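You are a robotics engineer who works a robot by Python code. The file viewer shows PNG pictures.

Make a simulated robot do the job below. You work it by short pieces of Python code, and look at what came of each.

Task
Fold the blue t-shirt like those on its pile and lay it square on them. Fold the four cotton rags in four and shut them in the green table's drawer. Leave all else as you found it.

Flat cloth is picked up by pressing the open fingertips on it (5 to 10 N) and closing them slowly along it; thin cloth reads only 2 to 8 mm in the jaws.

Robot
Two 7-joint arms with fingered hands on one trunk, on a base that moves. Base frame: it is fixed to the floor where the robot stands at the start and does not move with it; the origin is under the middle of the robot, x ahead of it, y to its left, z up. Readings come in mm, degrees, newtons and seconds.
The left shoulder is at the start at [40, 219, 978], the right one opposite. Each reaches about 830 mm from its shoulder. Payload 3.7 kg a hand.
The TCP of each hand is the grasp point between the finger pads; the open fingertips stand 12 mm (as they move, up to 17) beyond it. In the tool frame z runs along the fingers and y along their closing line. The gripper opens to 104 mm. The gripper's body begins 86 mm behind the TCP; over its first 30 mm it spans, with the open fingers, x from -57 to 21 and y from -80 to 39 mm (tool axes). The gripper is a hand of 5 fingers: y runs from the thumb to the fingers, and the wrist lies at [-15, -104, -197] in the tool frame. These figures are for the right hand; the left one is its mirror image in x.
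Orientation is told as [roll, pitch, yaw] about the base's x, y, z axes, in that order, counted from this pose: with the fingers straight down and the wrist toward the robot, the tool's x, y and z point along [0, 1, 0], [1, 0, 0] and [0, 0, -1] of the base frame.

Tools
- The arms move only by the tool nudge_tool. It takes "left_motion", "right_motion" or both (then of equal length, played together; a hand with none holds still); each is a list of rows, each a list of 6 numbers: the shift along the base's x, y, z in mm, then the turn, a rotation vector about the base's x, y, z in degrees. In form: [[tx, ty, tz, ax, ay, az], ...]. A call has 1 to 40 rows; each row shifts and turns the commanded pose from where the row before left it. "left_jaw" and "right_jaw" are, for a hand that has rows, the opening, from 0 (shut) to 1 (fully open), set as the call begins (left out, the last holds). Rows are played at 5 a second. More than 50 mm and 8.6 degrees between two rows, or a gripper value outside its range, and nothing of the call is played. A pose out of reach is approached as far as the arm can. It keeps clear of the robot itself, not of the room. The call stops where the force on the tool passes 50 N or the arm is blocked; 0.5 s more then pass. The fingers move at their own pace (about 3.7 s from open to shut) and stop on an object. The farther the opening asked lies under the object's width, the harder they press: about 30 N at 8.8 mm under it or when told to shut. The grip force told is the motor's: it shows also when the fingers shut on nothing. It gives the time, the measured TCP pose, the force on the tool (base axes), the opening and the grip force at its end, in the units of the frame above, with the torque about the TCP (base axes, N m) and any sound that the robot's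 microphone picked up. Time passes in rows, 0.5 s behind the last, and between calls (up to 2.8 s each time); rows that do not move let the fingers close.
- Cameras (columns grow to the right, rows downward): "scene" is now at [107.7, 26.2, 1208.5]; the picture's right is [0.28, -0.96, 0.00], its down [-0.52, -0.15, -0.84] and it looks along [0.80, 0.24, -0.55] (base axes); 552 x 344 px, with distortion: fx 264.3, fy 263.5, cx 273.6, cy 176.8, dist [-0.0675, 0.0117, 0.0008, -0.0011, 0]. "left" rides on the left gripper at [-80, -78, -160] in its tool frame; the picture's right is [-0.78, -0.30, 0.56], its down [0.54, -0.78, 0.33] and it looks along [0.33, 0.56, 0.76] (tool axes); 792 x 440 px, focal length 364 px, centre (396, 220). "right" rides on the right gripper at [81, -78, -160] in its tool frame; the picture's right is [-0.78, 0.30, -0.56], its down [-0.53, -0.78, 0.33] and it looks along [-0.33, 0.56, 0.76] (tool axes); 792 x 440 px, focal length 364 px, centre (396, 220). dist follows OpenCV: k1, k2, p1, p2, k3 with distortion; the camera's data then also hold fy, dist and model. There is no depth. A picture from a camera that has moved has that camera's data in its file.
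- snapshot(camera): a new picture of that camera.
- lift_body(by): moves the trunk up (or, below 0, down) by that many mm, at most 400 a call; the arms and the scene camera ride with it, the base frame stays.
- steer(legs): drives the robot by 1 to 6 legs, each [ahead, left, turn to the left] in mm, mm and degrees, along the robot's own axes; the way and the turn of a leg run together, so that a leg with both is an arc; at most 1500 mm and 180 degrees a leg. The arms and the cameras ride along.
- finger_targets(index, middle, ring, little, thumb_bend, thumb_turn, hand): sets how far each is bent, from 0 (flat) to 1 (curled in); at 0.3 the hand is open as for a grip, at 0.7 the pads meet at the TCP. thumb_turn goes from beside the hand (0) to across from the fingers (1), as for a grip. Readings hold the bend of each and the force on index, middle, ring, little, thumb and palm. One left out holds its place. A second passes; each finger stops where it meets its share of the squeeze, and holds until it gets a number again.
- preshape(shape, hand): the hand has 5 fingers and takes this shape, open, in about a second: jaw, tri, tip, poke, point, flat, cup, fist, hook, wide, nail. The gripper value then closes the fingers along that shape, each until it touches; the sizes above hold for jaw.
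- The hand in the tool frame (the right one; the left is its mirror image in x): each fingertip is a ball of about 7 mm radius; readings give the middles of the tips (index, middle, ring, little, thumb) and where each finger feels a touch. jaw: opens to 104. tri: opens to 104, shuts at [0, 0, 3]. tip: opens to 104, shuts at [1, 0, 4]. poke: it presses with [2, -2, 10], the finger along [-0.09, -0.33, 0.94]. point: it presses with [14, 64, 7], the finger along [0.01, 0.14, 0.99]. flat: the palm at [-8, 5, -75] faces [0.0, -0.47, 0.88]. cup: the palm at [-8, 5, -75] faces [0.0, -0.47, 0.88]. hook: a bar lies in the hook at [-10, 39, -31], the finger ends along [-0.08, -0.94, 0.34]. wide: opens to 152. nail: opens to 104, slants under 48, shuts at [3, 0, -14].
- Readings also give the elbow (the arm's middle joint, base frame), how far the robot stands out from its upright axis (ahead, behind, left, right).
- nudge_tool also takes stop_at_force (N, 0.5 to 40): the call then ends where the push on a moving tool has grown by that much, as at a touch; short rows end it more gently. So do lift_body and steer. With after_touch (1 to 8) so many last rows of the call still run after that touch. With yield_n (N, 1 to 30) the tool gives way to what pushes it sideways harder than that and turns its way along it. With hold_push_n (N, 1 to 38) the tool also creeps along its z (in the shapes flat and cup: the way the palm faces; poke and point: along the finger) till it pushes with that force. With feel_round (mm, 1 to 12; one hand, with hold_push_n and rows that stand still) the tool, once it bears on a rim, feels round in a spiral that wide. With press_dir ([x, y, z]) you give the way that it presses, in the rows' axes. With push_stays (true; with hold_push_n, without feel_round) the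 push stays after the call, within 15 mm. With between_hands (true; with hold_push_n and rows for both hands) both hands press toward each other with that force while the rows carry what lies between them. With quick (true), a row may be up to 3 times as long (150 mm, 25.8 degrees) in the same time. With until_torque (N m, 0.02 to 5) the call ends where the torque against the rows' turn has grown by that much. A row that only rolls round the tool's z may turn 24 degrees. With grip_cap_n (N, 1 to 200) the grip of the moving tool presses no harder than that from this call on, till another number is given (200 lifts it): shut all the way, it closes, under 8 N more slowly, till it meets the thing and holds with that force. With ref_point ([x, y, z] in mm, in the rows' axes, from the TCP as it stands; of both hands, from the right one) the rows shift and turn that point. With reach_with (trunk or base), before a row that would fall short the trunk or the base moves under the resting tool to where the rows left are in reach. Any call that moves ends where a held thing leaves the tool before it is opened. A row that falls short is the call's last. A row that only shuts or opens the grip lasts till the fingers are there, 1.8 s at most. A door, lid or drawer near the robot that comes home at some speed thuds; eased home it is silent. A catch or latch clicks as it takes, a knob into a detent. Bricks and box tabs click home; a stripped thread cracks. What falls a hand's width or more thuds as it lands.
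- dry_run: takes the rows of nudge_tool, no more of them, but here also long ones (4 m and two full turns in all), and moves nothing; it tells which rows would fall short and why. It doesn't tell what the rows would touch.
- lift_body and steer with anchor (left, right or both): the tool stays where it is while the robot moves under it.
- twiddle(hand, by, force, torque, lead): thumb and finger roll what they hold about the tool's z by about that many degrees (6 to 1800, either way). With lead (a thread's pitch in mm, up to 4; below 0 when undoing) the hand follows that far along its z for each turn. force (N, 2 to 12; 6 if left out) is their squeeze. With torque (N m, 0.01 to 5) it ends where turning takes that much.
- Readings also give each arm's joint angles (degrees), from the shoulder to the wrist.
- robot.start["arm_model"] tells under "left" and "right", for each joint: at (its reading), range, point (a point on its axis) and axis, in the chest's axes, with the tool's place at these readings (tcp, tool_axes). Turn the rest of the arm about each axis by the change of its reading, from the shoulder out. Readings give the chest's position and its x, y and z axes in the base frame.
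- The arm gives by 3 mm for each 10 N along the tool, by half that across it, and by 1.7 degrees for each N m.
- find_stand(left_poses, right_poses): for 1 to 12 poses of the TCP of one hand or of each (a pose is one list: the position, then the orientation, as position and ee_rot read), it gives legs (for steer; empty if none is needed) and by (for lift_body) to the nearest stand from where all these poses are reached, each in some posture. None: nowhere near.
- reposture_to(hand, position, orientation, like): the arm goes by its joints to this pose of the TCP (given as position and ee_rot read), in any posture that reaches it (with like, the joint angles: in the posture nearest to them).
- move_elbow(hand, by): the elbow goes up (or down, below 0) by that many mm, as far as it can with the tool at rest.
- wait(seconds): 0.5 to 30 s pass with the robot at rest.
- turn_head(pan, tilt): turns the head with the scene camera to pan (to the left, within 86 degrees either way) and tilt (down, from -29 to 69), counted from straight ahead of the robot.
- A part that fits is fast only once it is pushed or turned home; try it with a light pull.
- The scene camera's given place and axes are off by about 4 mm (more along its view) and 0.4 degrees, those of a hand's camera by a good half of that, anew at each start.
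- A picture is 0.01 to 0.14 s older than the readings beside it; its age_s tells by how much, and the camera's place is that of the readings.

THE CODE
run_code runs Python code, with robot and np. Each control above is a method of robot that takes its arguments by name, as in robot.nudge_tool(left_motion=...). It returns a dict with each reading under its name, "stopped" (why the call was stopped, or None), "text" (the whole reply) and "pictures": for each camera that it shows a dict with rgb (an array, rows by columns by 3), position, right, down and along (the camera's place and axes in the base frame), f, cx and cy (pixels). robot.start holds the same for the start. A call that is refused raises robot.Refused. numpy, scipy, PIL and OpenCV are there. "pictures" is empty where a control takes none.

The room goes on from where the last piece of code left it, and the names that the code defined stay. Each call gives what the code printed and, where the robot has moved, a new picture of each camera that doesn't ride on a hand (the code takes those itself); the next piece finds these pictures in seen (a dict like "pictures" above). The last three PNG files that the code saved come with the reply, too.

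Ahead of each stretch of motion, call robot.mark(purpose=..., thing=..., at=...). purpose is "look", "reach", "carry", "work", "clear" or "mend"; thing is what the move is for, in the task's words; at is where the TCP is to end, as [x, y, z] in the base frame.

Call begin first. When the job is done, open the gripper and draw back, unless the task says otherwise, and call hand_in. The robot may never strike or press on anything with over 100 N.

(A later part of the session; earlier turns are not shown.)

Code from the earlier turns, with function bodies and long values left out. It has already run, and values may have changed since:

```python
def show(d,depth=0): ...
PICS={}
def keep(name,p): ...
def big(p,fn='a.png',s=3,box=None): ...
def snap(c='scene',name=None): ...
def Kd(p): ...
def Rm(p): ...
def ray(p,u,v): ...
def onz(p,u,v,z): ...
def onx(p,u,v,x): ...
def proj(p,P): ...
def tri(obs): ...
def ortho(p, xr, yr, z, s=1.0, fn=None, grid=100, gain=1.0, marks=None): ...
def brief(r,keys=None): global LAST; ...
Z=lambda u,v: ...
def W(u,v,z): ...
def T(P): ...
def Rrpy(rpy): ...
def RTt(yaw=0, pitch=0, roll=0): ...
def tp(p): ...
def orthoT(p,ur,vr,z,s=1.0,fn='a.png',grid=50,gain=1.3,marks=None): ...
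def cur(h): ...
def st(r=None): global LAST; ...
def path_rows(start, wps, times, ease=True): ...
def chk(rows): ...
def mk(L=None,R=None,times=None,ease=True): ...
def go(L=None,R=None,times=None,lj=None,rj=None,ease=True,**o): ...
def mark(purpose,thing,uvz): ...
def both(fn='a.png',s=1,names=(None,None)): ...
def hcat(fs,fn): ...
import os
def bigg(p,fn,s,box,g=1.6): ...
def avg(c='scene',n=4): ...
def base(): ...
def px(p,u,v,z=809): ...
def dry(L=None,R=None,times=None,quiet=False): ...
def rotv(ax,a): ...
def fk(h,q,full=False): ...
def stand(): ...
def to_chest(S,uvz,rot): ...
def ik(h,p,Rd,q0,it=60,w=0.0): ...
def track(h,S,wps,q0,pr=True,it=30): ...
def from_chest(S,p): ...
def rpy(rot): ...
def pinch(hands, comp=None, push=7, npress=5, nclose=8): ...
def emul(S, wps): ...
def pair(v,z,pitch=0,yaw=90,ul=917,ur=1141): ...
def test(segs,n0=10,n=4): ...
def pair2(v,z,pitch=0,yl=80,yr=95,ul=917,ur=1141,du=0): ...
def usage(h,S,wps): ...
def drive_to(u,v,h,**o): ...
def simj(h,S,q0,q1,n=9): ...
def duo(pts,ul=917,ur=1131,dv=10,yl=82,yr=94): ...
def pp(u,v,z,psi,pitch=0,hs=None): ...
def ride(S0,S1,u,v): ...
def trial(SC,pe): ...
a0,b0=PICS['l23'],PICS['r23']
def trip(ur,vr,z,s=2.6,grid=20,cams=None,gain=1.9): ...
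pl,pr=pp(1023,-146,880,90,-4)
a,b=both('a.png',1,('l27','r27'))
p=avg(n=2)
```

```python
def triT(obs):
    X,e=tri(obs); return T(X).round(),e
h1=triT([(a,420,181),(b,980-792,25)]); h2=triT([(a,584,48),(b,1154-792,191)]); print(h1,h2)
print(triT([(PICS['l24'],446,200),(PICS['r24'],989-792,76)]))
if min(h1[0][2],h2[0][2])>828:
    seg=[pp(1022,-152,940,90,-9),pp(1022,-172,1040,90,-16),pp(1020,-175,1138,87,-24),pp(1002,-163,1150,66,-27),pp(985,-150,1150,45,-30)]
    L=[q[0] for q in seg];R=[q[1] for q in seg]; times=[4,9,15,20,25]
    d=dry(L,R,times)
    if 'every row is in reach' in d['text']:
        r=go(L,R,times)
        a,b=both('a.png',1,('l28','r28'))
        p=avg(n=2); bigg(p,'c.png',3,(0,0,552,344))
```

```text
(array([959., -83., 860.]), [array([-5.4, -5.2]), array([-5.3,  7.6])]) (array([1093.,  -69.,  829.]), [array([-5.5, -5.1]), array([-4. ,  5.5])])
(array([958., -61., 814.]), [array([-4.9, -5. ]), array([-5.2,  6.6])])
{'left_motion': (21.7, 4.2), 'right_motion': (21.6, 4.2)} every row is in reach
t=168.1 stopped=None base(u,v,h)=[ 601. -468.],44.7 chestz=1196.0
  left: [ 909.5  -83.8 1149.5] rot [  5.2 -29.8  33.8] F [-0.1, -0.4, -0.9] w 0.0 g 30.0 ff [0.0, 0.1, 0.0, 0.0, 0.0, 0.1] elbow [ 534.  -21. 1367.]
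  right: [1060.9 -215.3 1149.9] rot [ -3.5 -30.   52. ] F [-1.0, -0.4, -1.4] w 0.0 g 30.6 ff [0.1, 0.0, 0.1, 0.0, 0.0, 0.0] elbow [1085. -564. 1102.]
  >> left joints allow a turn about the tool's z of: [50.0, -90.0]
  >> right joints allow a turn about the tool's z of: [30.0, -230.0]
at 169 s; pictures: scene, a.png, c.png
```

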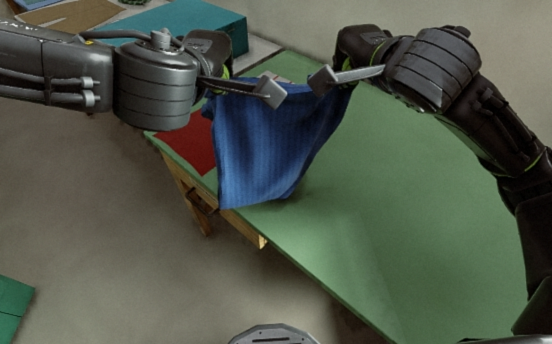

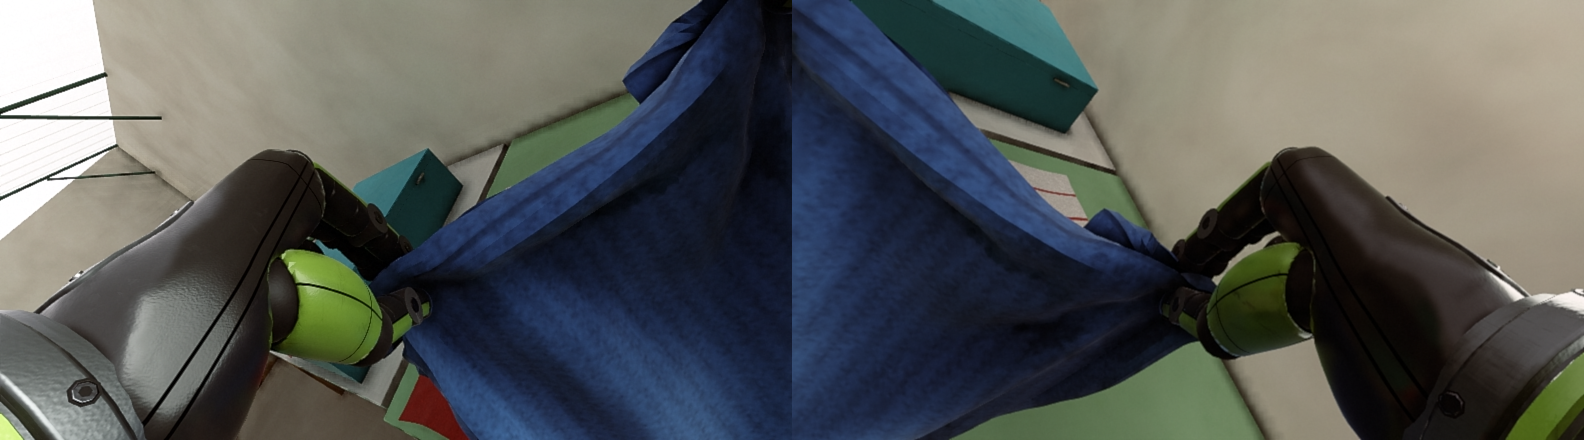

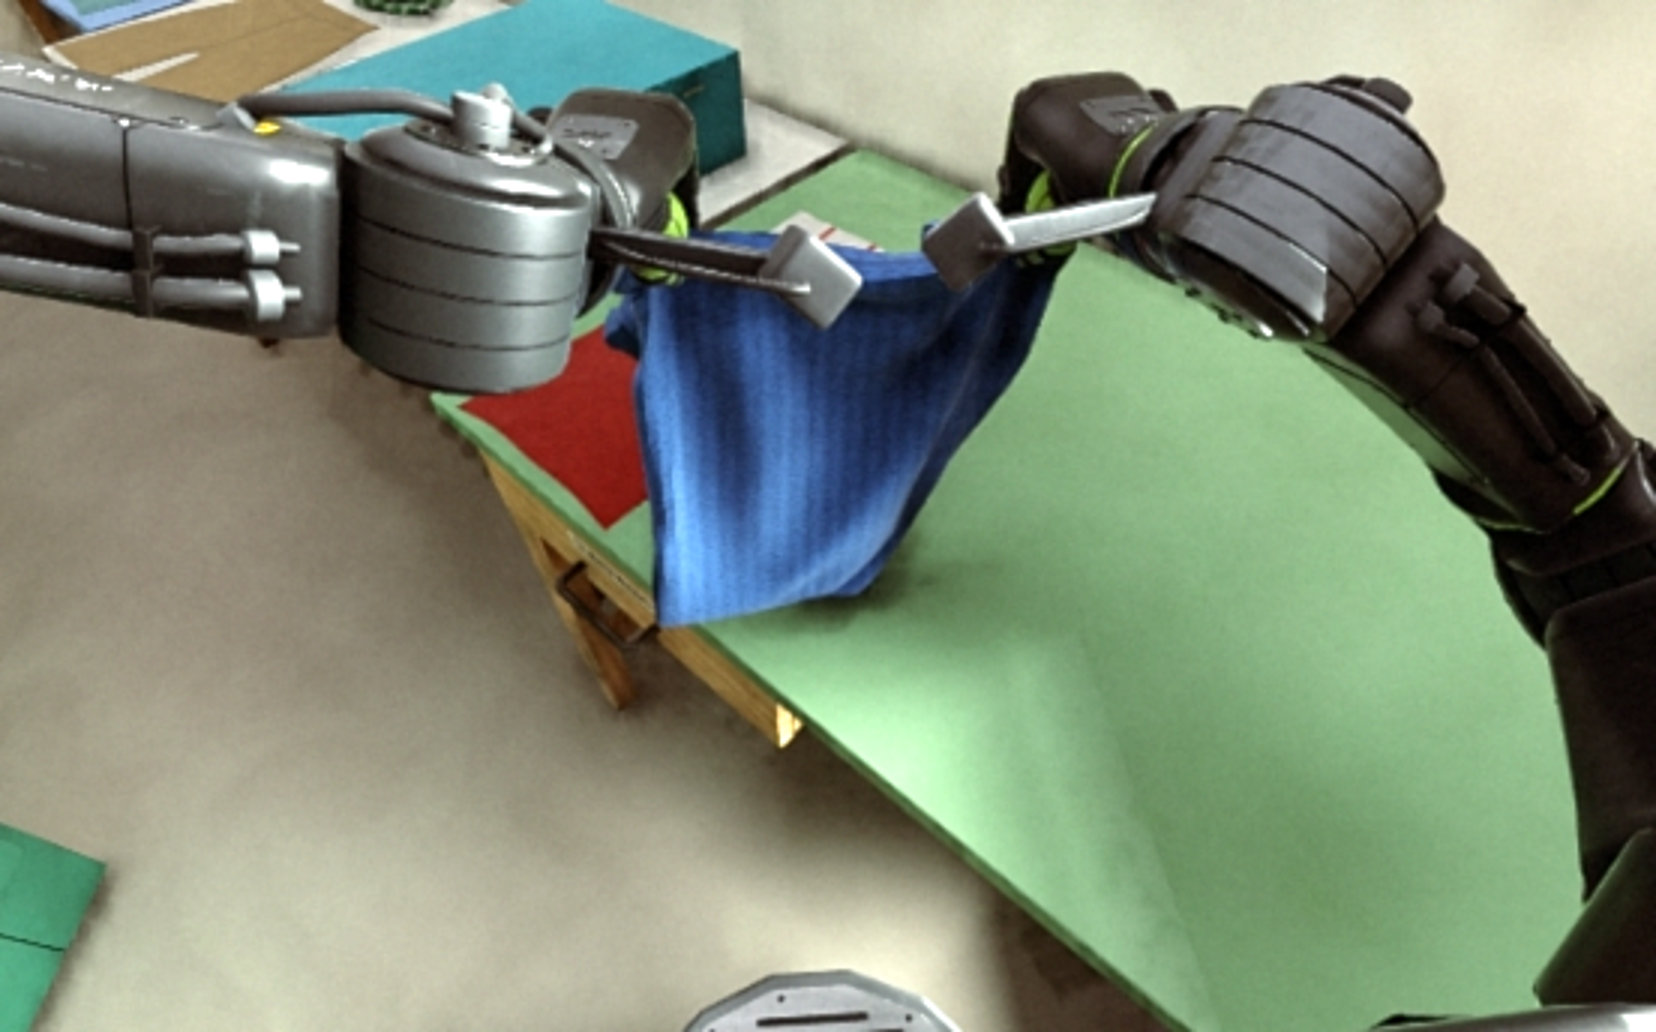

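```python
def on_plane(p,u,v,P0,n):
    q=tp(p); r_=ray(q,u,v); o=np.array(q['position']); t=np.dot(np.array(P0)-o,n)/np.dot(r_,n); return (o+t*r_).round()
n=np.array([np.cos(np.radians(45)),np.sin(np.radians(45)),0])
for uv in [(220,208),(289,198),(293,190),(204,112),(212,120),(345,105)]:
    print(uv,on_plane(p,*uv,(985,-150,1150),n),px(p,*uv,806))
p=avg(n=6); bigg(p,'a.png',7,(180,55,380,225),1.7)
bigg(a,'b.png',2,(0,0,792,440),2.0); bigg(b,'c.png',2,(0,0,792,440),2.0)
print(LAST['left_fingertips'],LAST['right_fingertips'],LAST['left_bend'],LAST['right_bend'])
```

```text
(220, 208) [864. -29. 752.] [848. -60. 806.]
(289, 198) [1002. -167.  786.] [ 991.5 -174.6  806. ]
(293, 190) [1008. -173.  824.] [1018.9 -166.1  806. ]
(204, 112) [ 881.  -46. 1091.] [1072.5  282.1  806. ]
(212, 120) [ 889.  -54. 1071.] [1063.   226.7  806. ]
(345, 105) [1067. -232. 1095.] [1439.9  -70.3  806. ]
[[-5.3, 8.2, 4.9], [9.5, 5.7, 6.1], [27.1, -0.1, 0.4], [43.9, 1.8, -12.3], [-2.0, -8.8, 3.1]] [[6.9, 4.1, 5.9], [-10.0, 5.3, 6.0], [-27.6, -0.3, -0.1], [-42.7, 0.9, -12.1], [-1.7, -10.3, 3.4]] [0.67, 0.69, 0.71, 0.71, 0.69, 1.0] [0.67, 0.69, 0.72, 0.72, 0.67, 1.0]
at 170 s; pictures: a.png, b.png, c.png
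```

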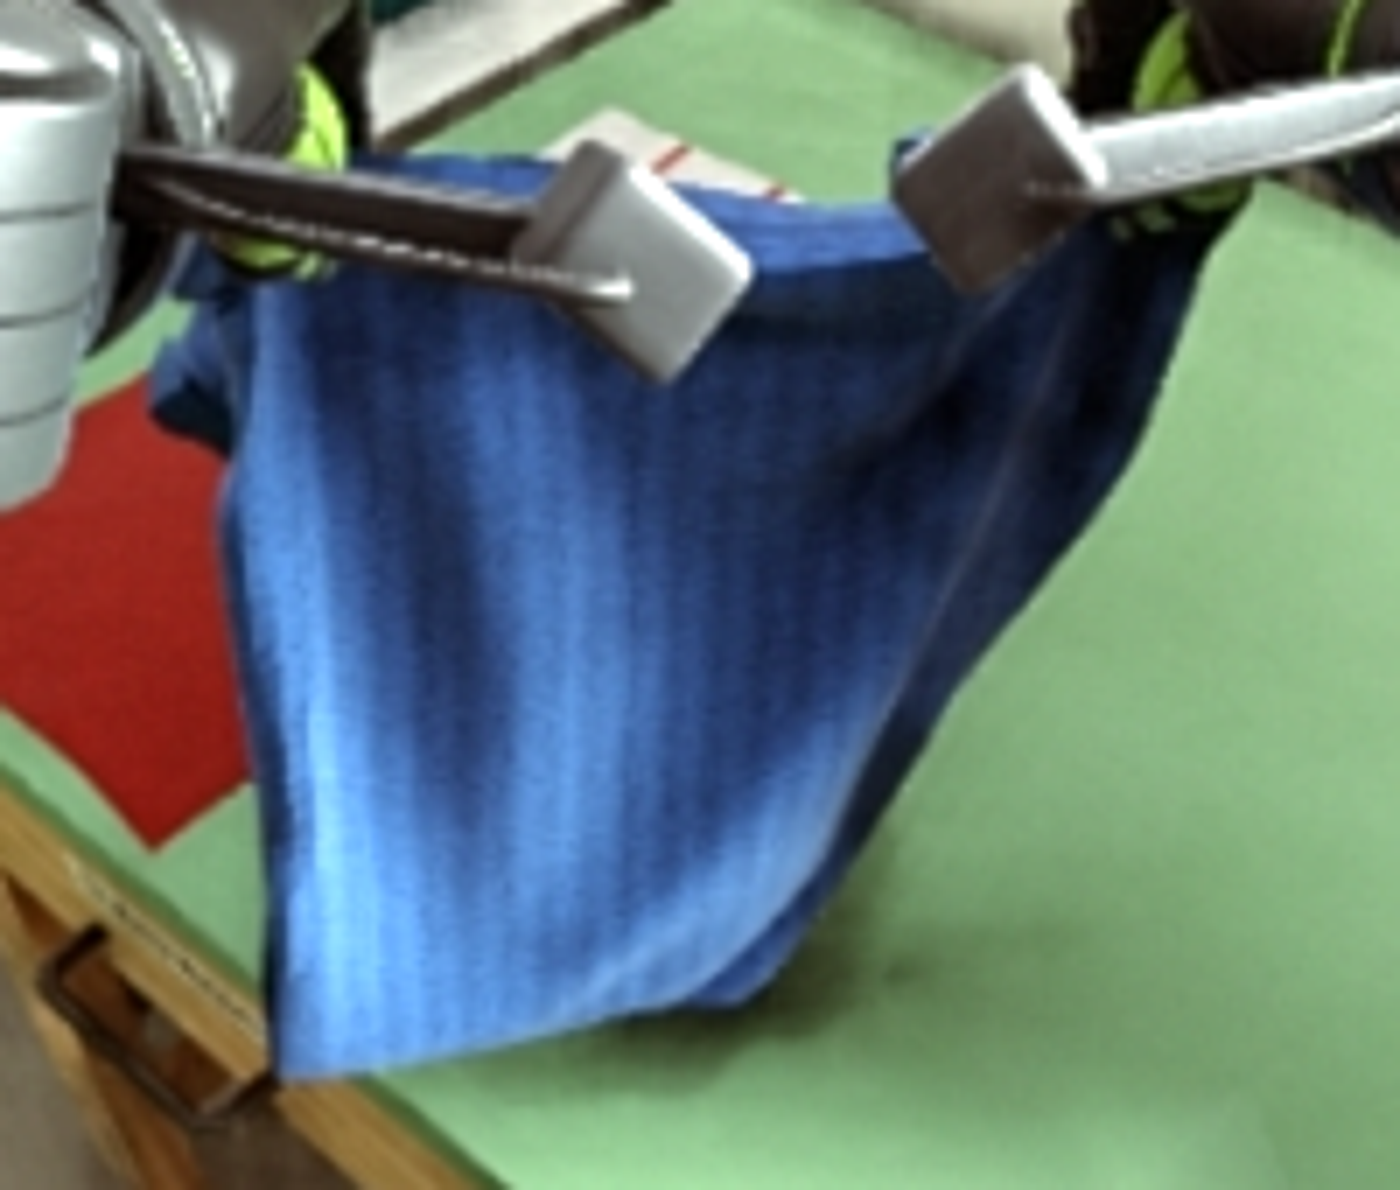

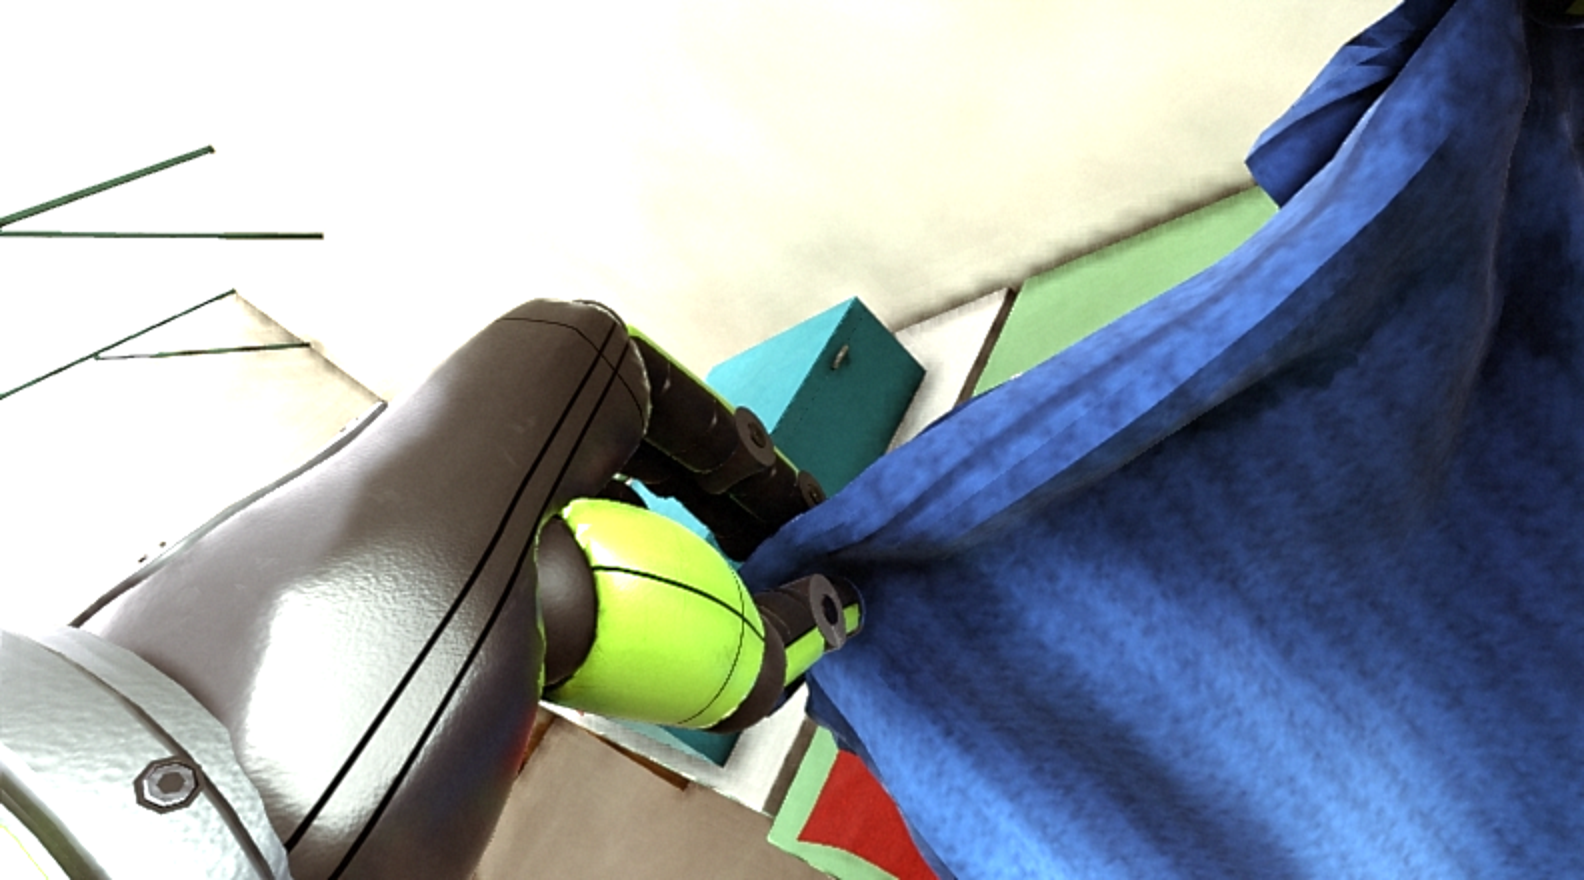

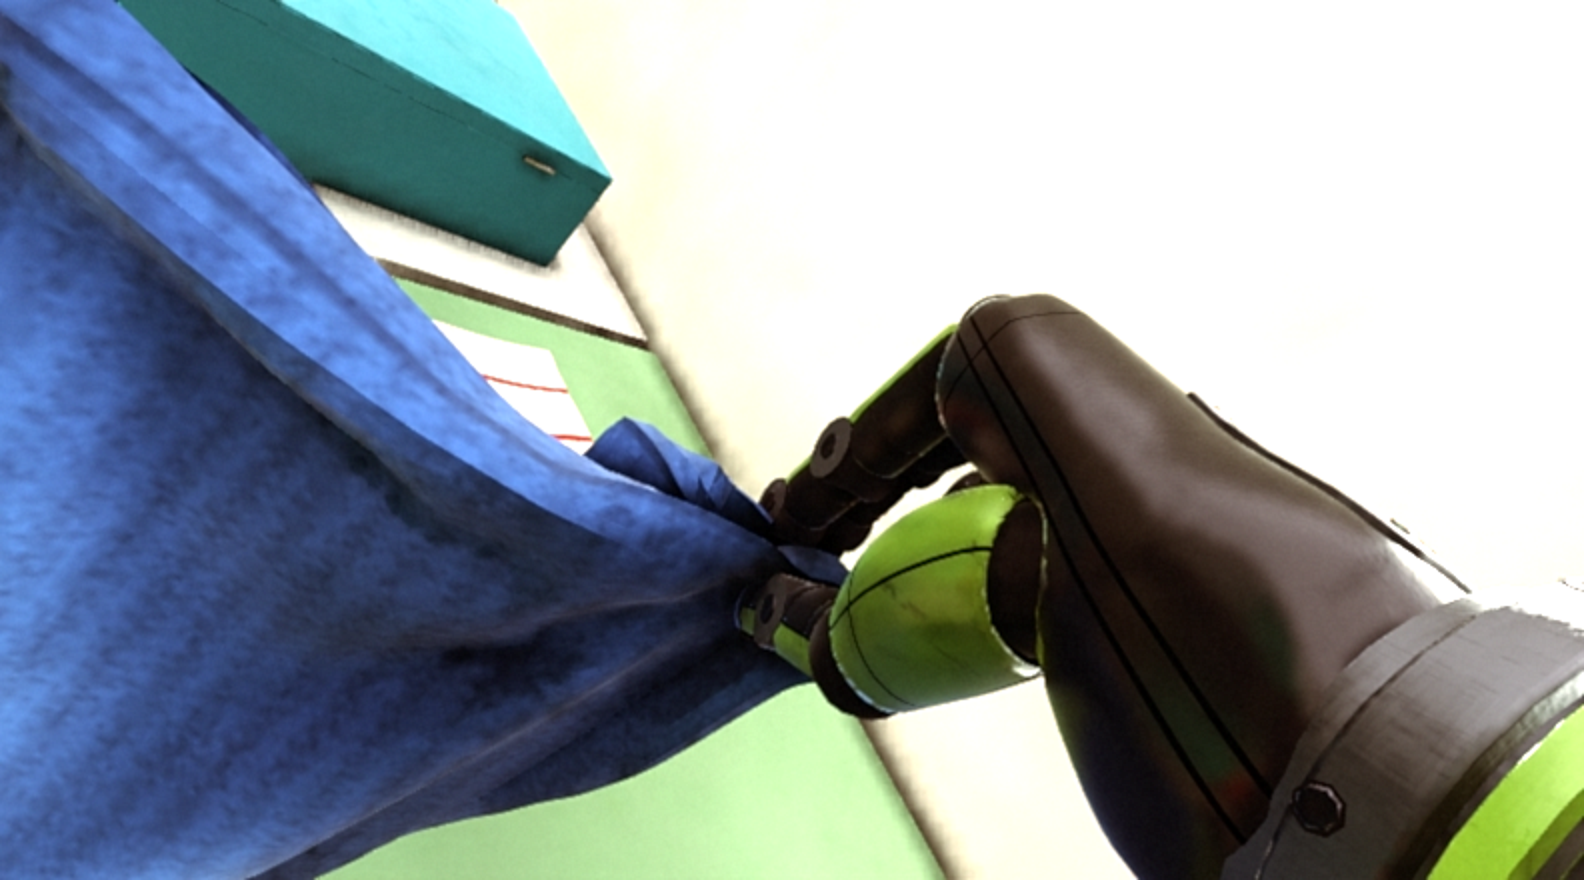

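```python
mark('mend','the folded blue t-shirt: turn it and lay it face up on the table',(1072,-380,835))
r=drive_to(615,-190,-44)
seg=[pp(1010,-600,1150,-66,-30),pp(1072,-650,1145,-90,-30)]
L=[q[0] for q in seg];R=[q[1] for q in seg]; times=[6,12]
d=dry(L,R,times)
if 'every row is in reach' in d['text']:
    r=go(L,R,times)
a,b=both('a.png',1,('l29','r29'))
p=avg(n=2); bigg(p,'c.png',3,(0,0,552,344))
```

```text
leg [ 17.2 307.6 -88.7]
t=174.2 stopped=None base(u,v,h)=[ 607. -173.],-41.0 chestz=1195.8
  left: [1015.2 -450.3 1149.9] rot [  5.3 -29.7 -51.9] F [0.0, -0.2, -0.9] w 0.0 g 30.4 ff [0.0, 0.0, 0.0, 0.0, 0.0, 0.0] elbow [1048.  -70. 1366.]
  right: [ 896.3 -612.1 1149.7] rot [ -3.5 -30.  -33.3] F [-0.8, 1.1, -1.4] w 0.0 g 29.6 ff [0.1, 0.0, 0.0, 0.0, 0.1, 0.1] elbow [ 551. -663. 1102.]
  >> cut short: leg 1
{'left_motion': (23.2, 4.2), 'right_motion': (10.3, 4.3)} every row is in reach
t=177.3 stopped=None base(u,v,h)=[ 607. -173.],-41.0 chestz=1196.0
  left: [1173.5 -644.1 1144.4] rot [   5.9  -29.7 -101.6] F [-0.2, 0.0, -1.4] w 0.0 g 30.0 ff [0.1, 0.0, 0.0, 0.0, 0.0, 0.0] elbow [1020. -224. 1283.]
  right: [ 973.1 -657.  1144.6] rot [ -3.8 -29.9 -82.9] F [-0.3, -0.2, -1.4] w 0.0 g 29.5 ff [0.0, 0.0, 0.1, 0.0, 0.0, 0.0] elbow [ 686. -608. 1270.]
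  >> left joints allow a turn about the tool's z of: [0.0, -30.0]
  >> right joints allow a turn about the tool's z of: [70.0, -190.0]
at 178 s; pictures: scene, a.png, c.png
```

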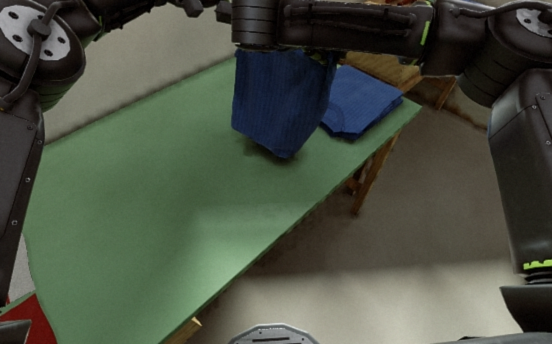

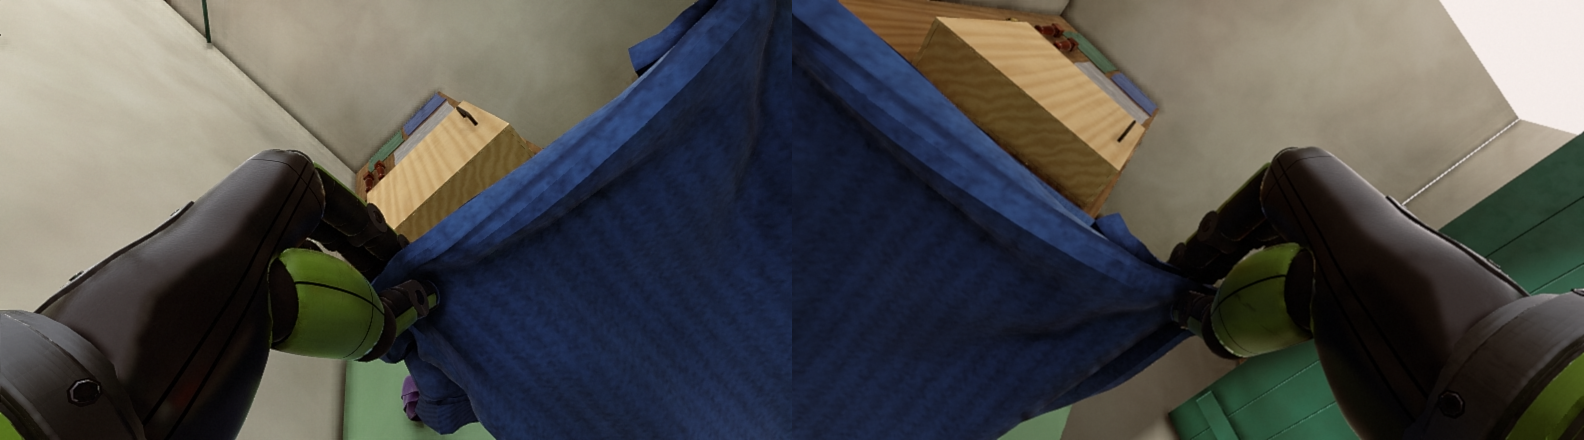

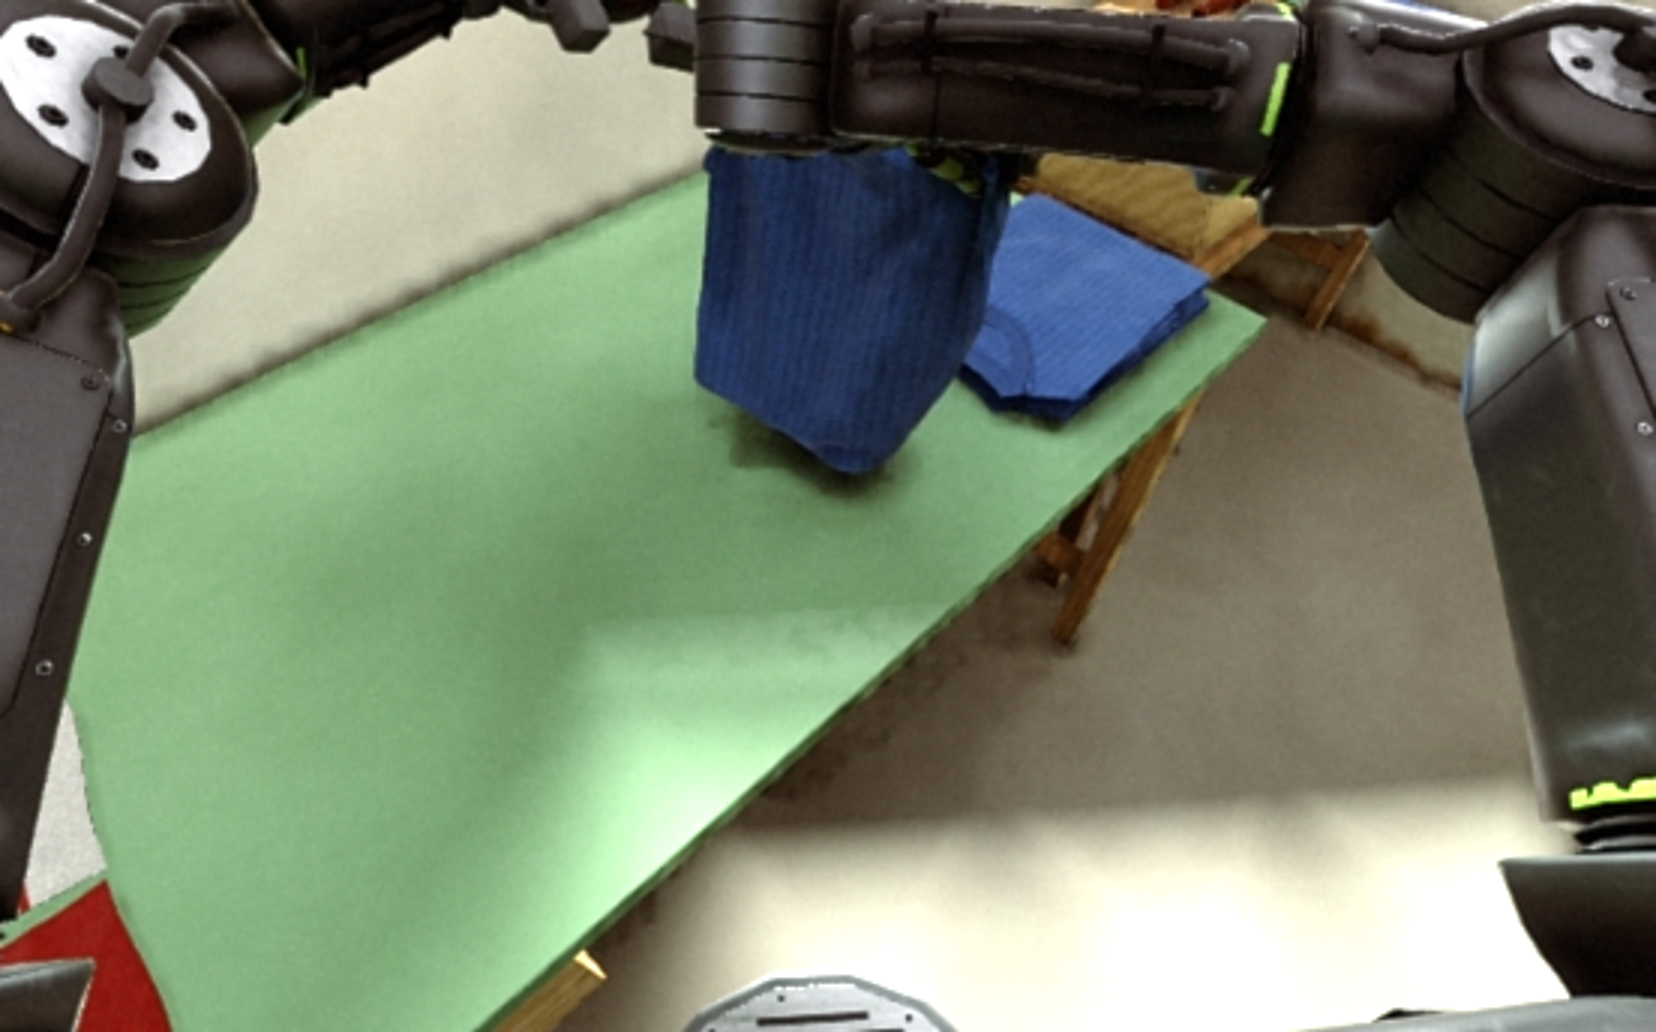

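```python
print('door corner',px(PICS['s15'],0,0,0) if False else px(avg(n=1),0,0,0)[:0])
seg=[pp(1072,-628,1090,-90,-28),pp(1072,-505,1010,-90,-22),pp(1072,-425,925,-90,-14),pp(1072,-382,865,-90,-6),pp(1072,-370,840,-90,-2)]
L=[q[0] for q in seg];R=[q[1] for q in seg]; times=[3,10,16,21,24]
d=dry(L,R,times)
if 'every row is in reach' in d['text']:
    r=go(L,R,times)
    a,b=both('a.png',1,('l30','r30'))
    p=avg(n=2); orthoT(p,(800,1350),(-900,-200),820,1.8,'b.png',gain=1.6)
```

```text
door corner []
{'left_motion': (22.6, 1.6), 'right_motion': (22.7, 1.6)} every row is in reach
t=185.8 stopped=None base(u,v,h)=[ 607. -173.],-41.0 chestz=1196.1
  left: [1170.4 -361.8  840.8] rot [  0.2  -1.8 -99.8] F [-0.2, -0.4, 0.4] w 0.0 g 29.9 ff [0.1, 0.0, 0.1, 0.1, 0.0, 0.0] elbow [1099.  -37. 1205.]
  right: [ 969.7 -377.5  841.3] rot [ -0.1  -2.1 -84.1] F [0.3, -0.1, -0.6] w 0.0 g 30.3 ff [0.0, 0.0, 0.0, 0.0, 0.0, 0.1] elbow [ 761. -495. 1081.]
  >> left joints allow a turn about the tool's z of: [70.0, -20.0]
  >> right joints allow a turn about the tool's z of: [50.0, -120.0]
at 187 s; pictures: scene, a.png, b.png
```

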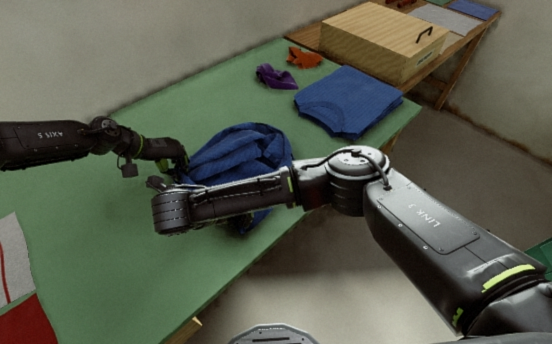

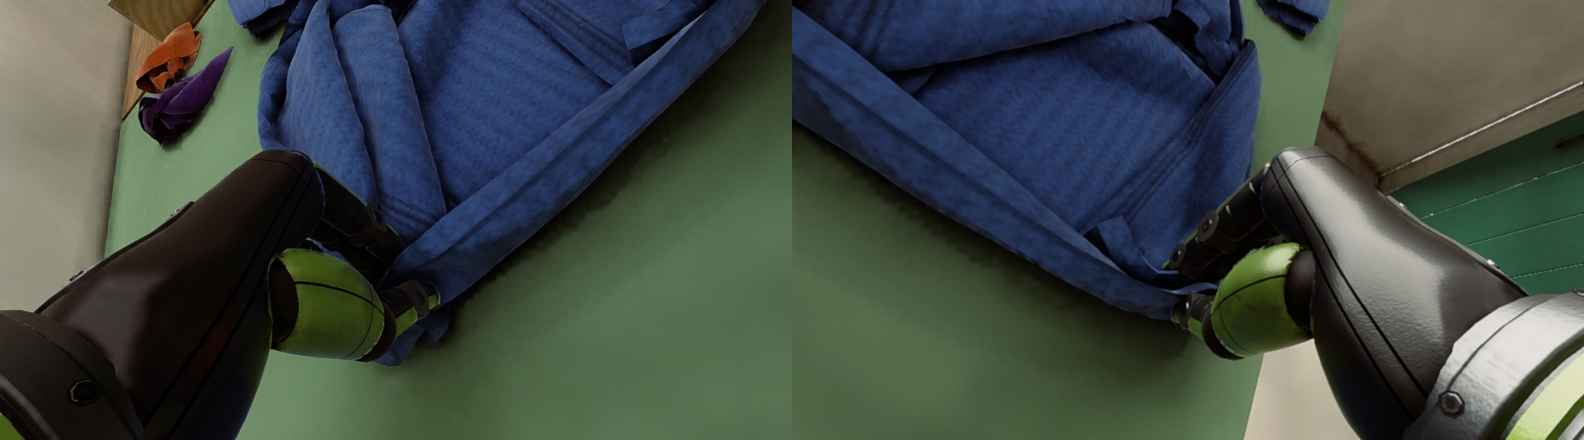

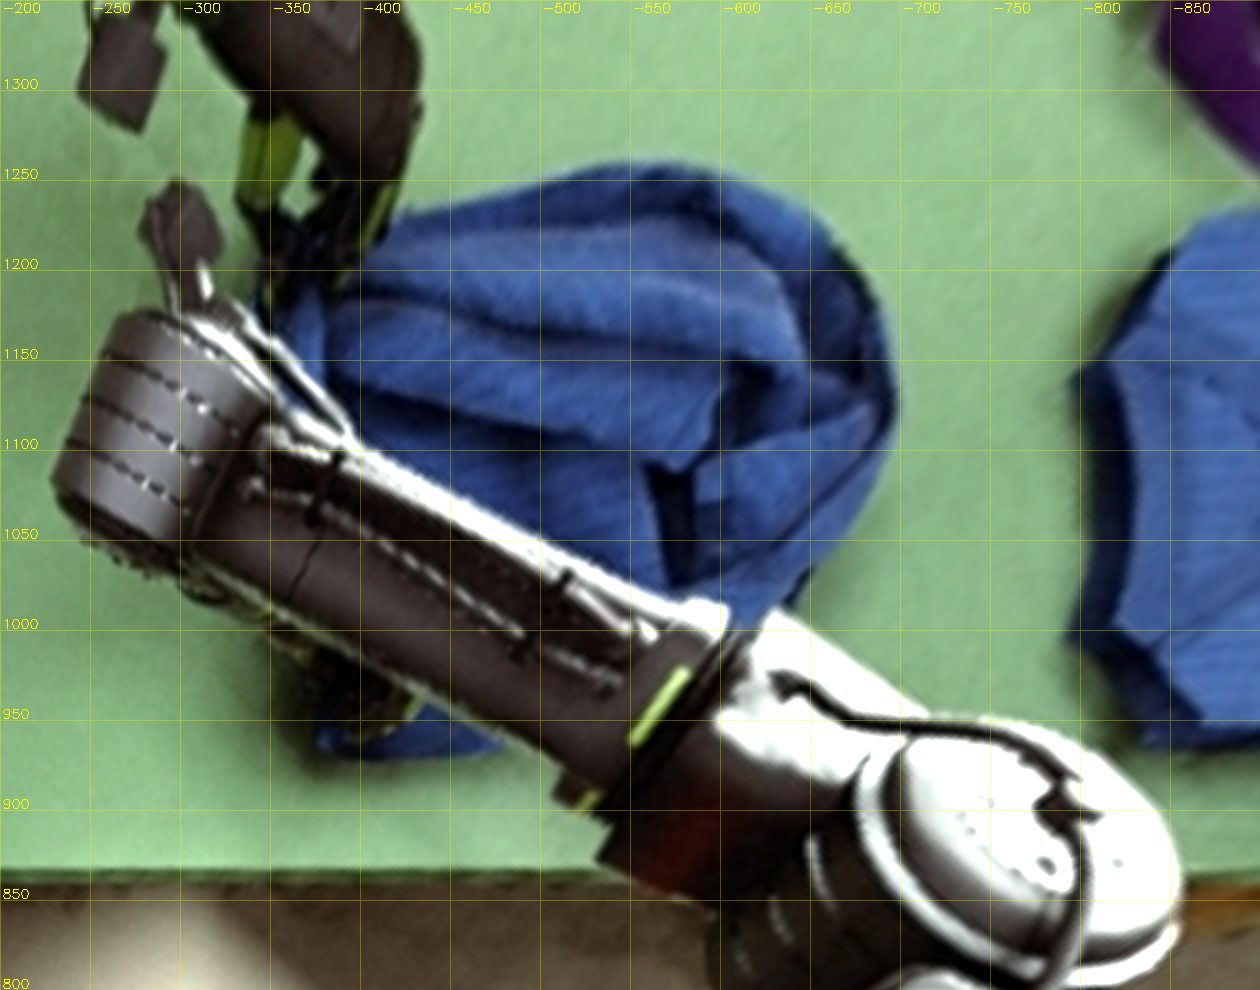

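```python
mark('clear','the blue t-shirt',(1072,-330,960))
L=[((1170,-360,838),RTt(-100,0)),((1170,-335,842),RTt(-100,0)),((1172,-325,890),RTt(-96,0)),((1190,-330,990),RTt(-85,0))]
R=[((970,-375,838),RTt(-84,0)),((970,-350,842),RTt(-84,0)),((960,-350,890),RTt(-75,0)),((860,-520,990),RTt(-25,0))]
times=[2,7,11,19]
d=dry(L,R,times)
if 'every row is in reach' in d['text']:
    r=go(L,R,times,lj=0.3,rj=0.3)
    a,b=both('a.png',1,('l31','r31'))
    p=avg(n=4); PICS['s16']=p; orthoT(p,(850,1350),(-800,-250),825,2.2,'b.png',gain=1.8)
    bigg(a,'c.png',2,(0,0,792,440),1.8)
```

```text
{'left_motion': (15.5, 1.4), 'right_motion': (41.1, 6.2)} every row is in reach
t=191.1 stopped=None base(u,v,h)=[ 607. -173.],-41.0 chestz=1196.0
  left: [1189.4 -330.8  990.1] rot [ -0.3  -0.1 -85.3] F [-0.4, 0.5, 0.1] w 32.0 g 0.0 ff [0.0, 0.1, 0.0, 0.0, 0.0, 0.0] elbow [1081.   31. 1280.]
  right: [ 860.  -519.9  990.1] rot [ -0.    0.2 -25. ] F [-0.1, 0.0, 0.1] w 32.4 g 0.1 ff [0.1, 0.1, 0.0, 0.0, 0.0, 0.2] elbow [ 536. -680. 1204.]
  >> left joints allow a turn about the tool's z of: [120.0, -10.0]
  >> right joints allow a turn about the tool's z of: [100.0, -230.0]
at 191 s; pictures: scene, a.png, b.png, c.png
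```

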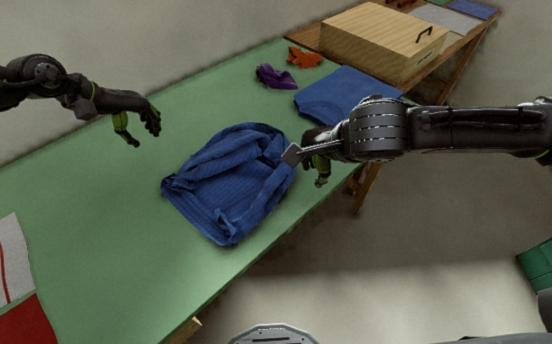

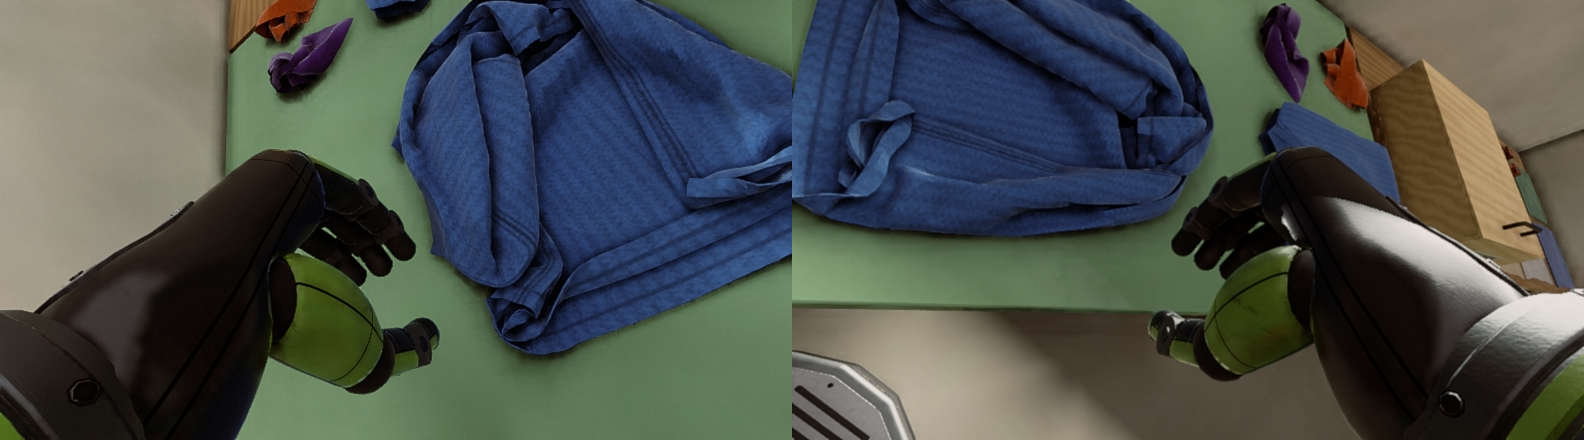

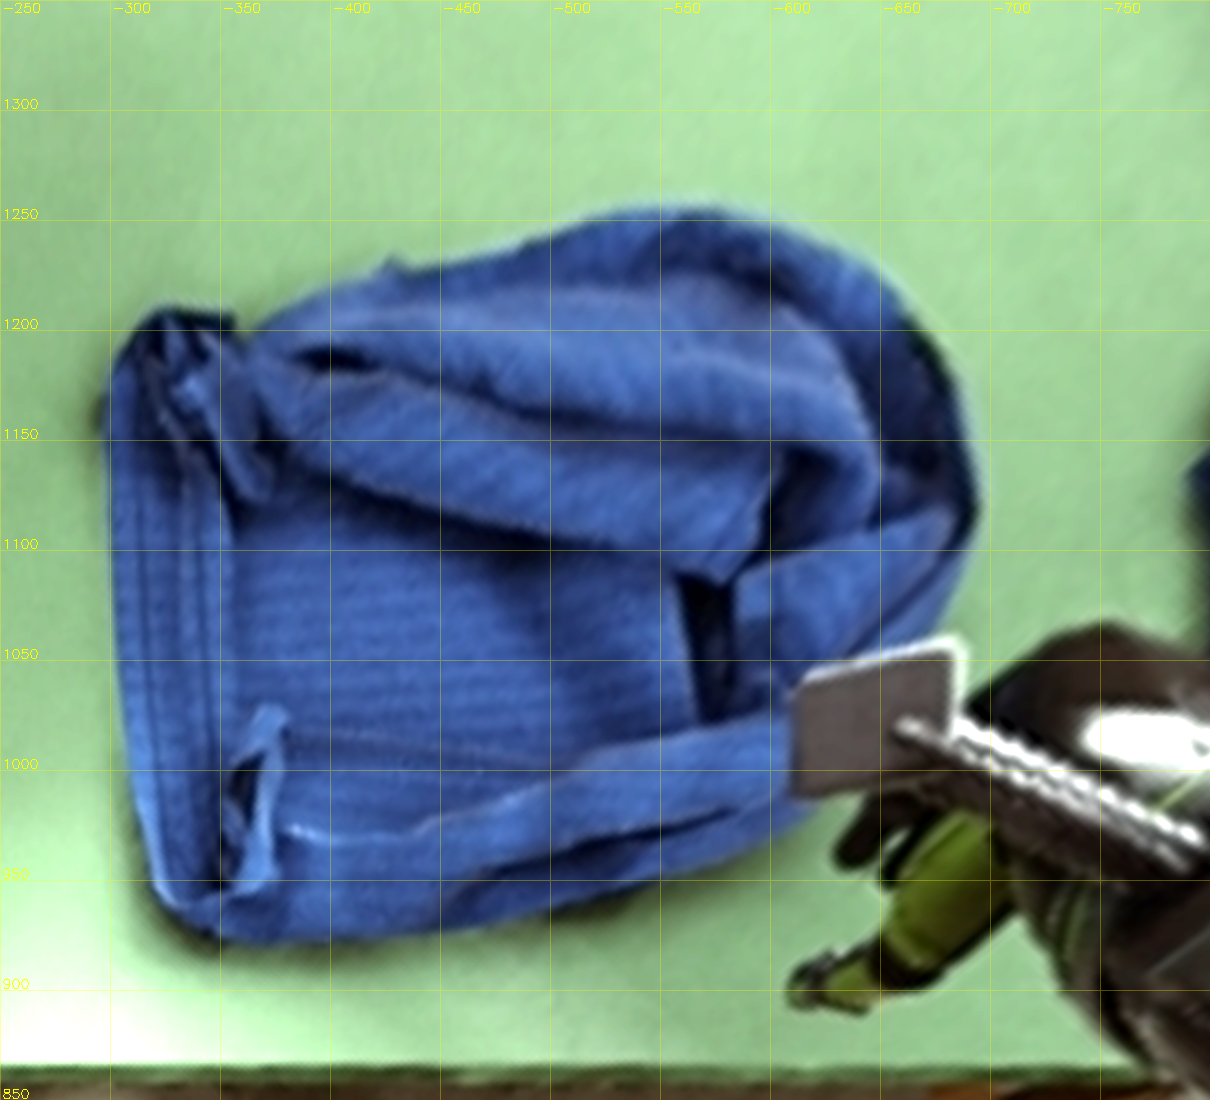

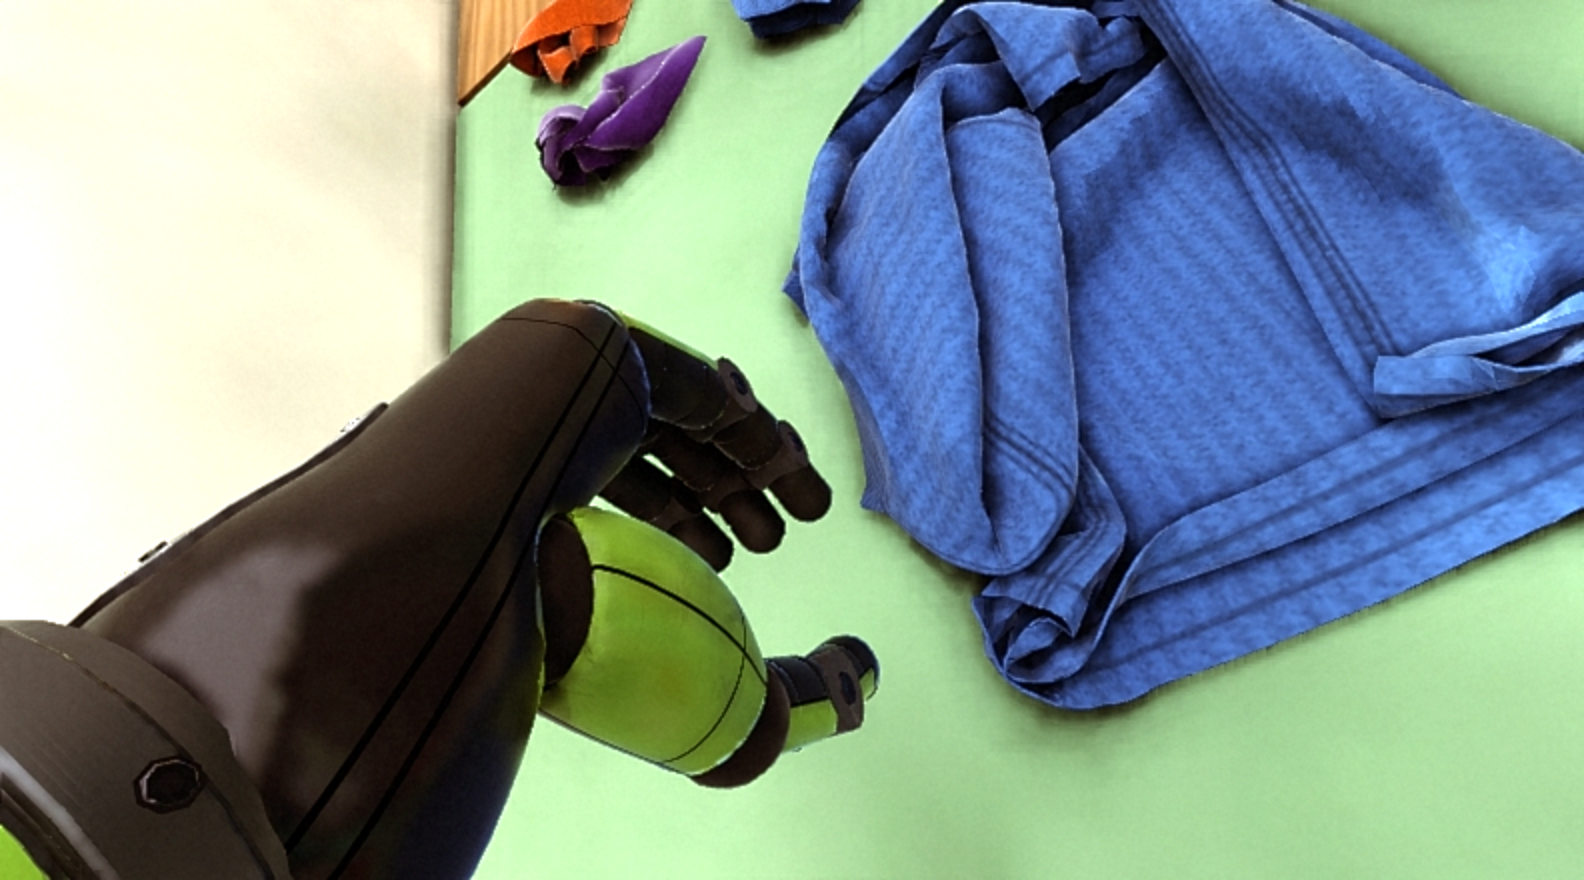

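```python
bigg(a,'a.png',4,(370,0,720,370),2.0)
bigg(b,'b.png',4,(60,0,440,250),2.1)
p=avg(n=6); bigg(p,'c.png',9,(150,110,310,255),2.2)
```

```text
at 191 s; pictures: a.png, b.png, c.png
```

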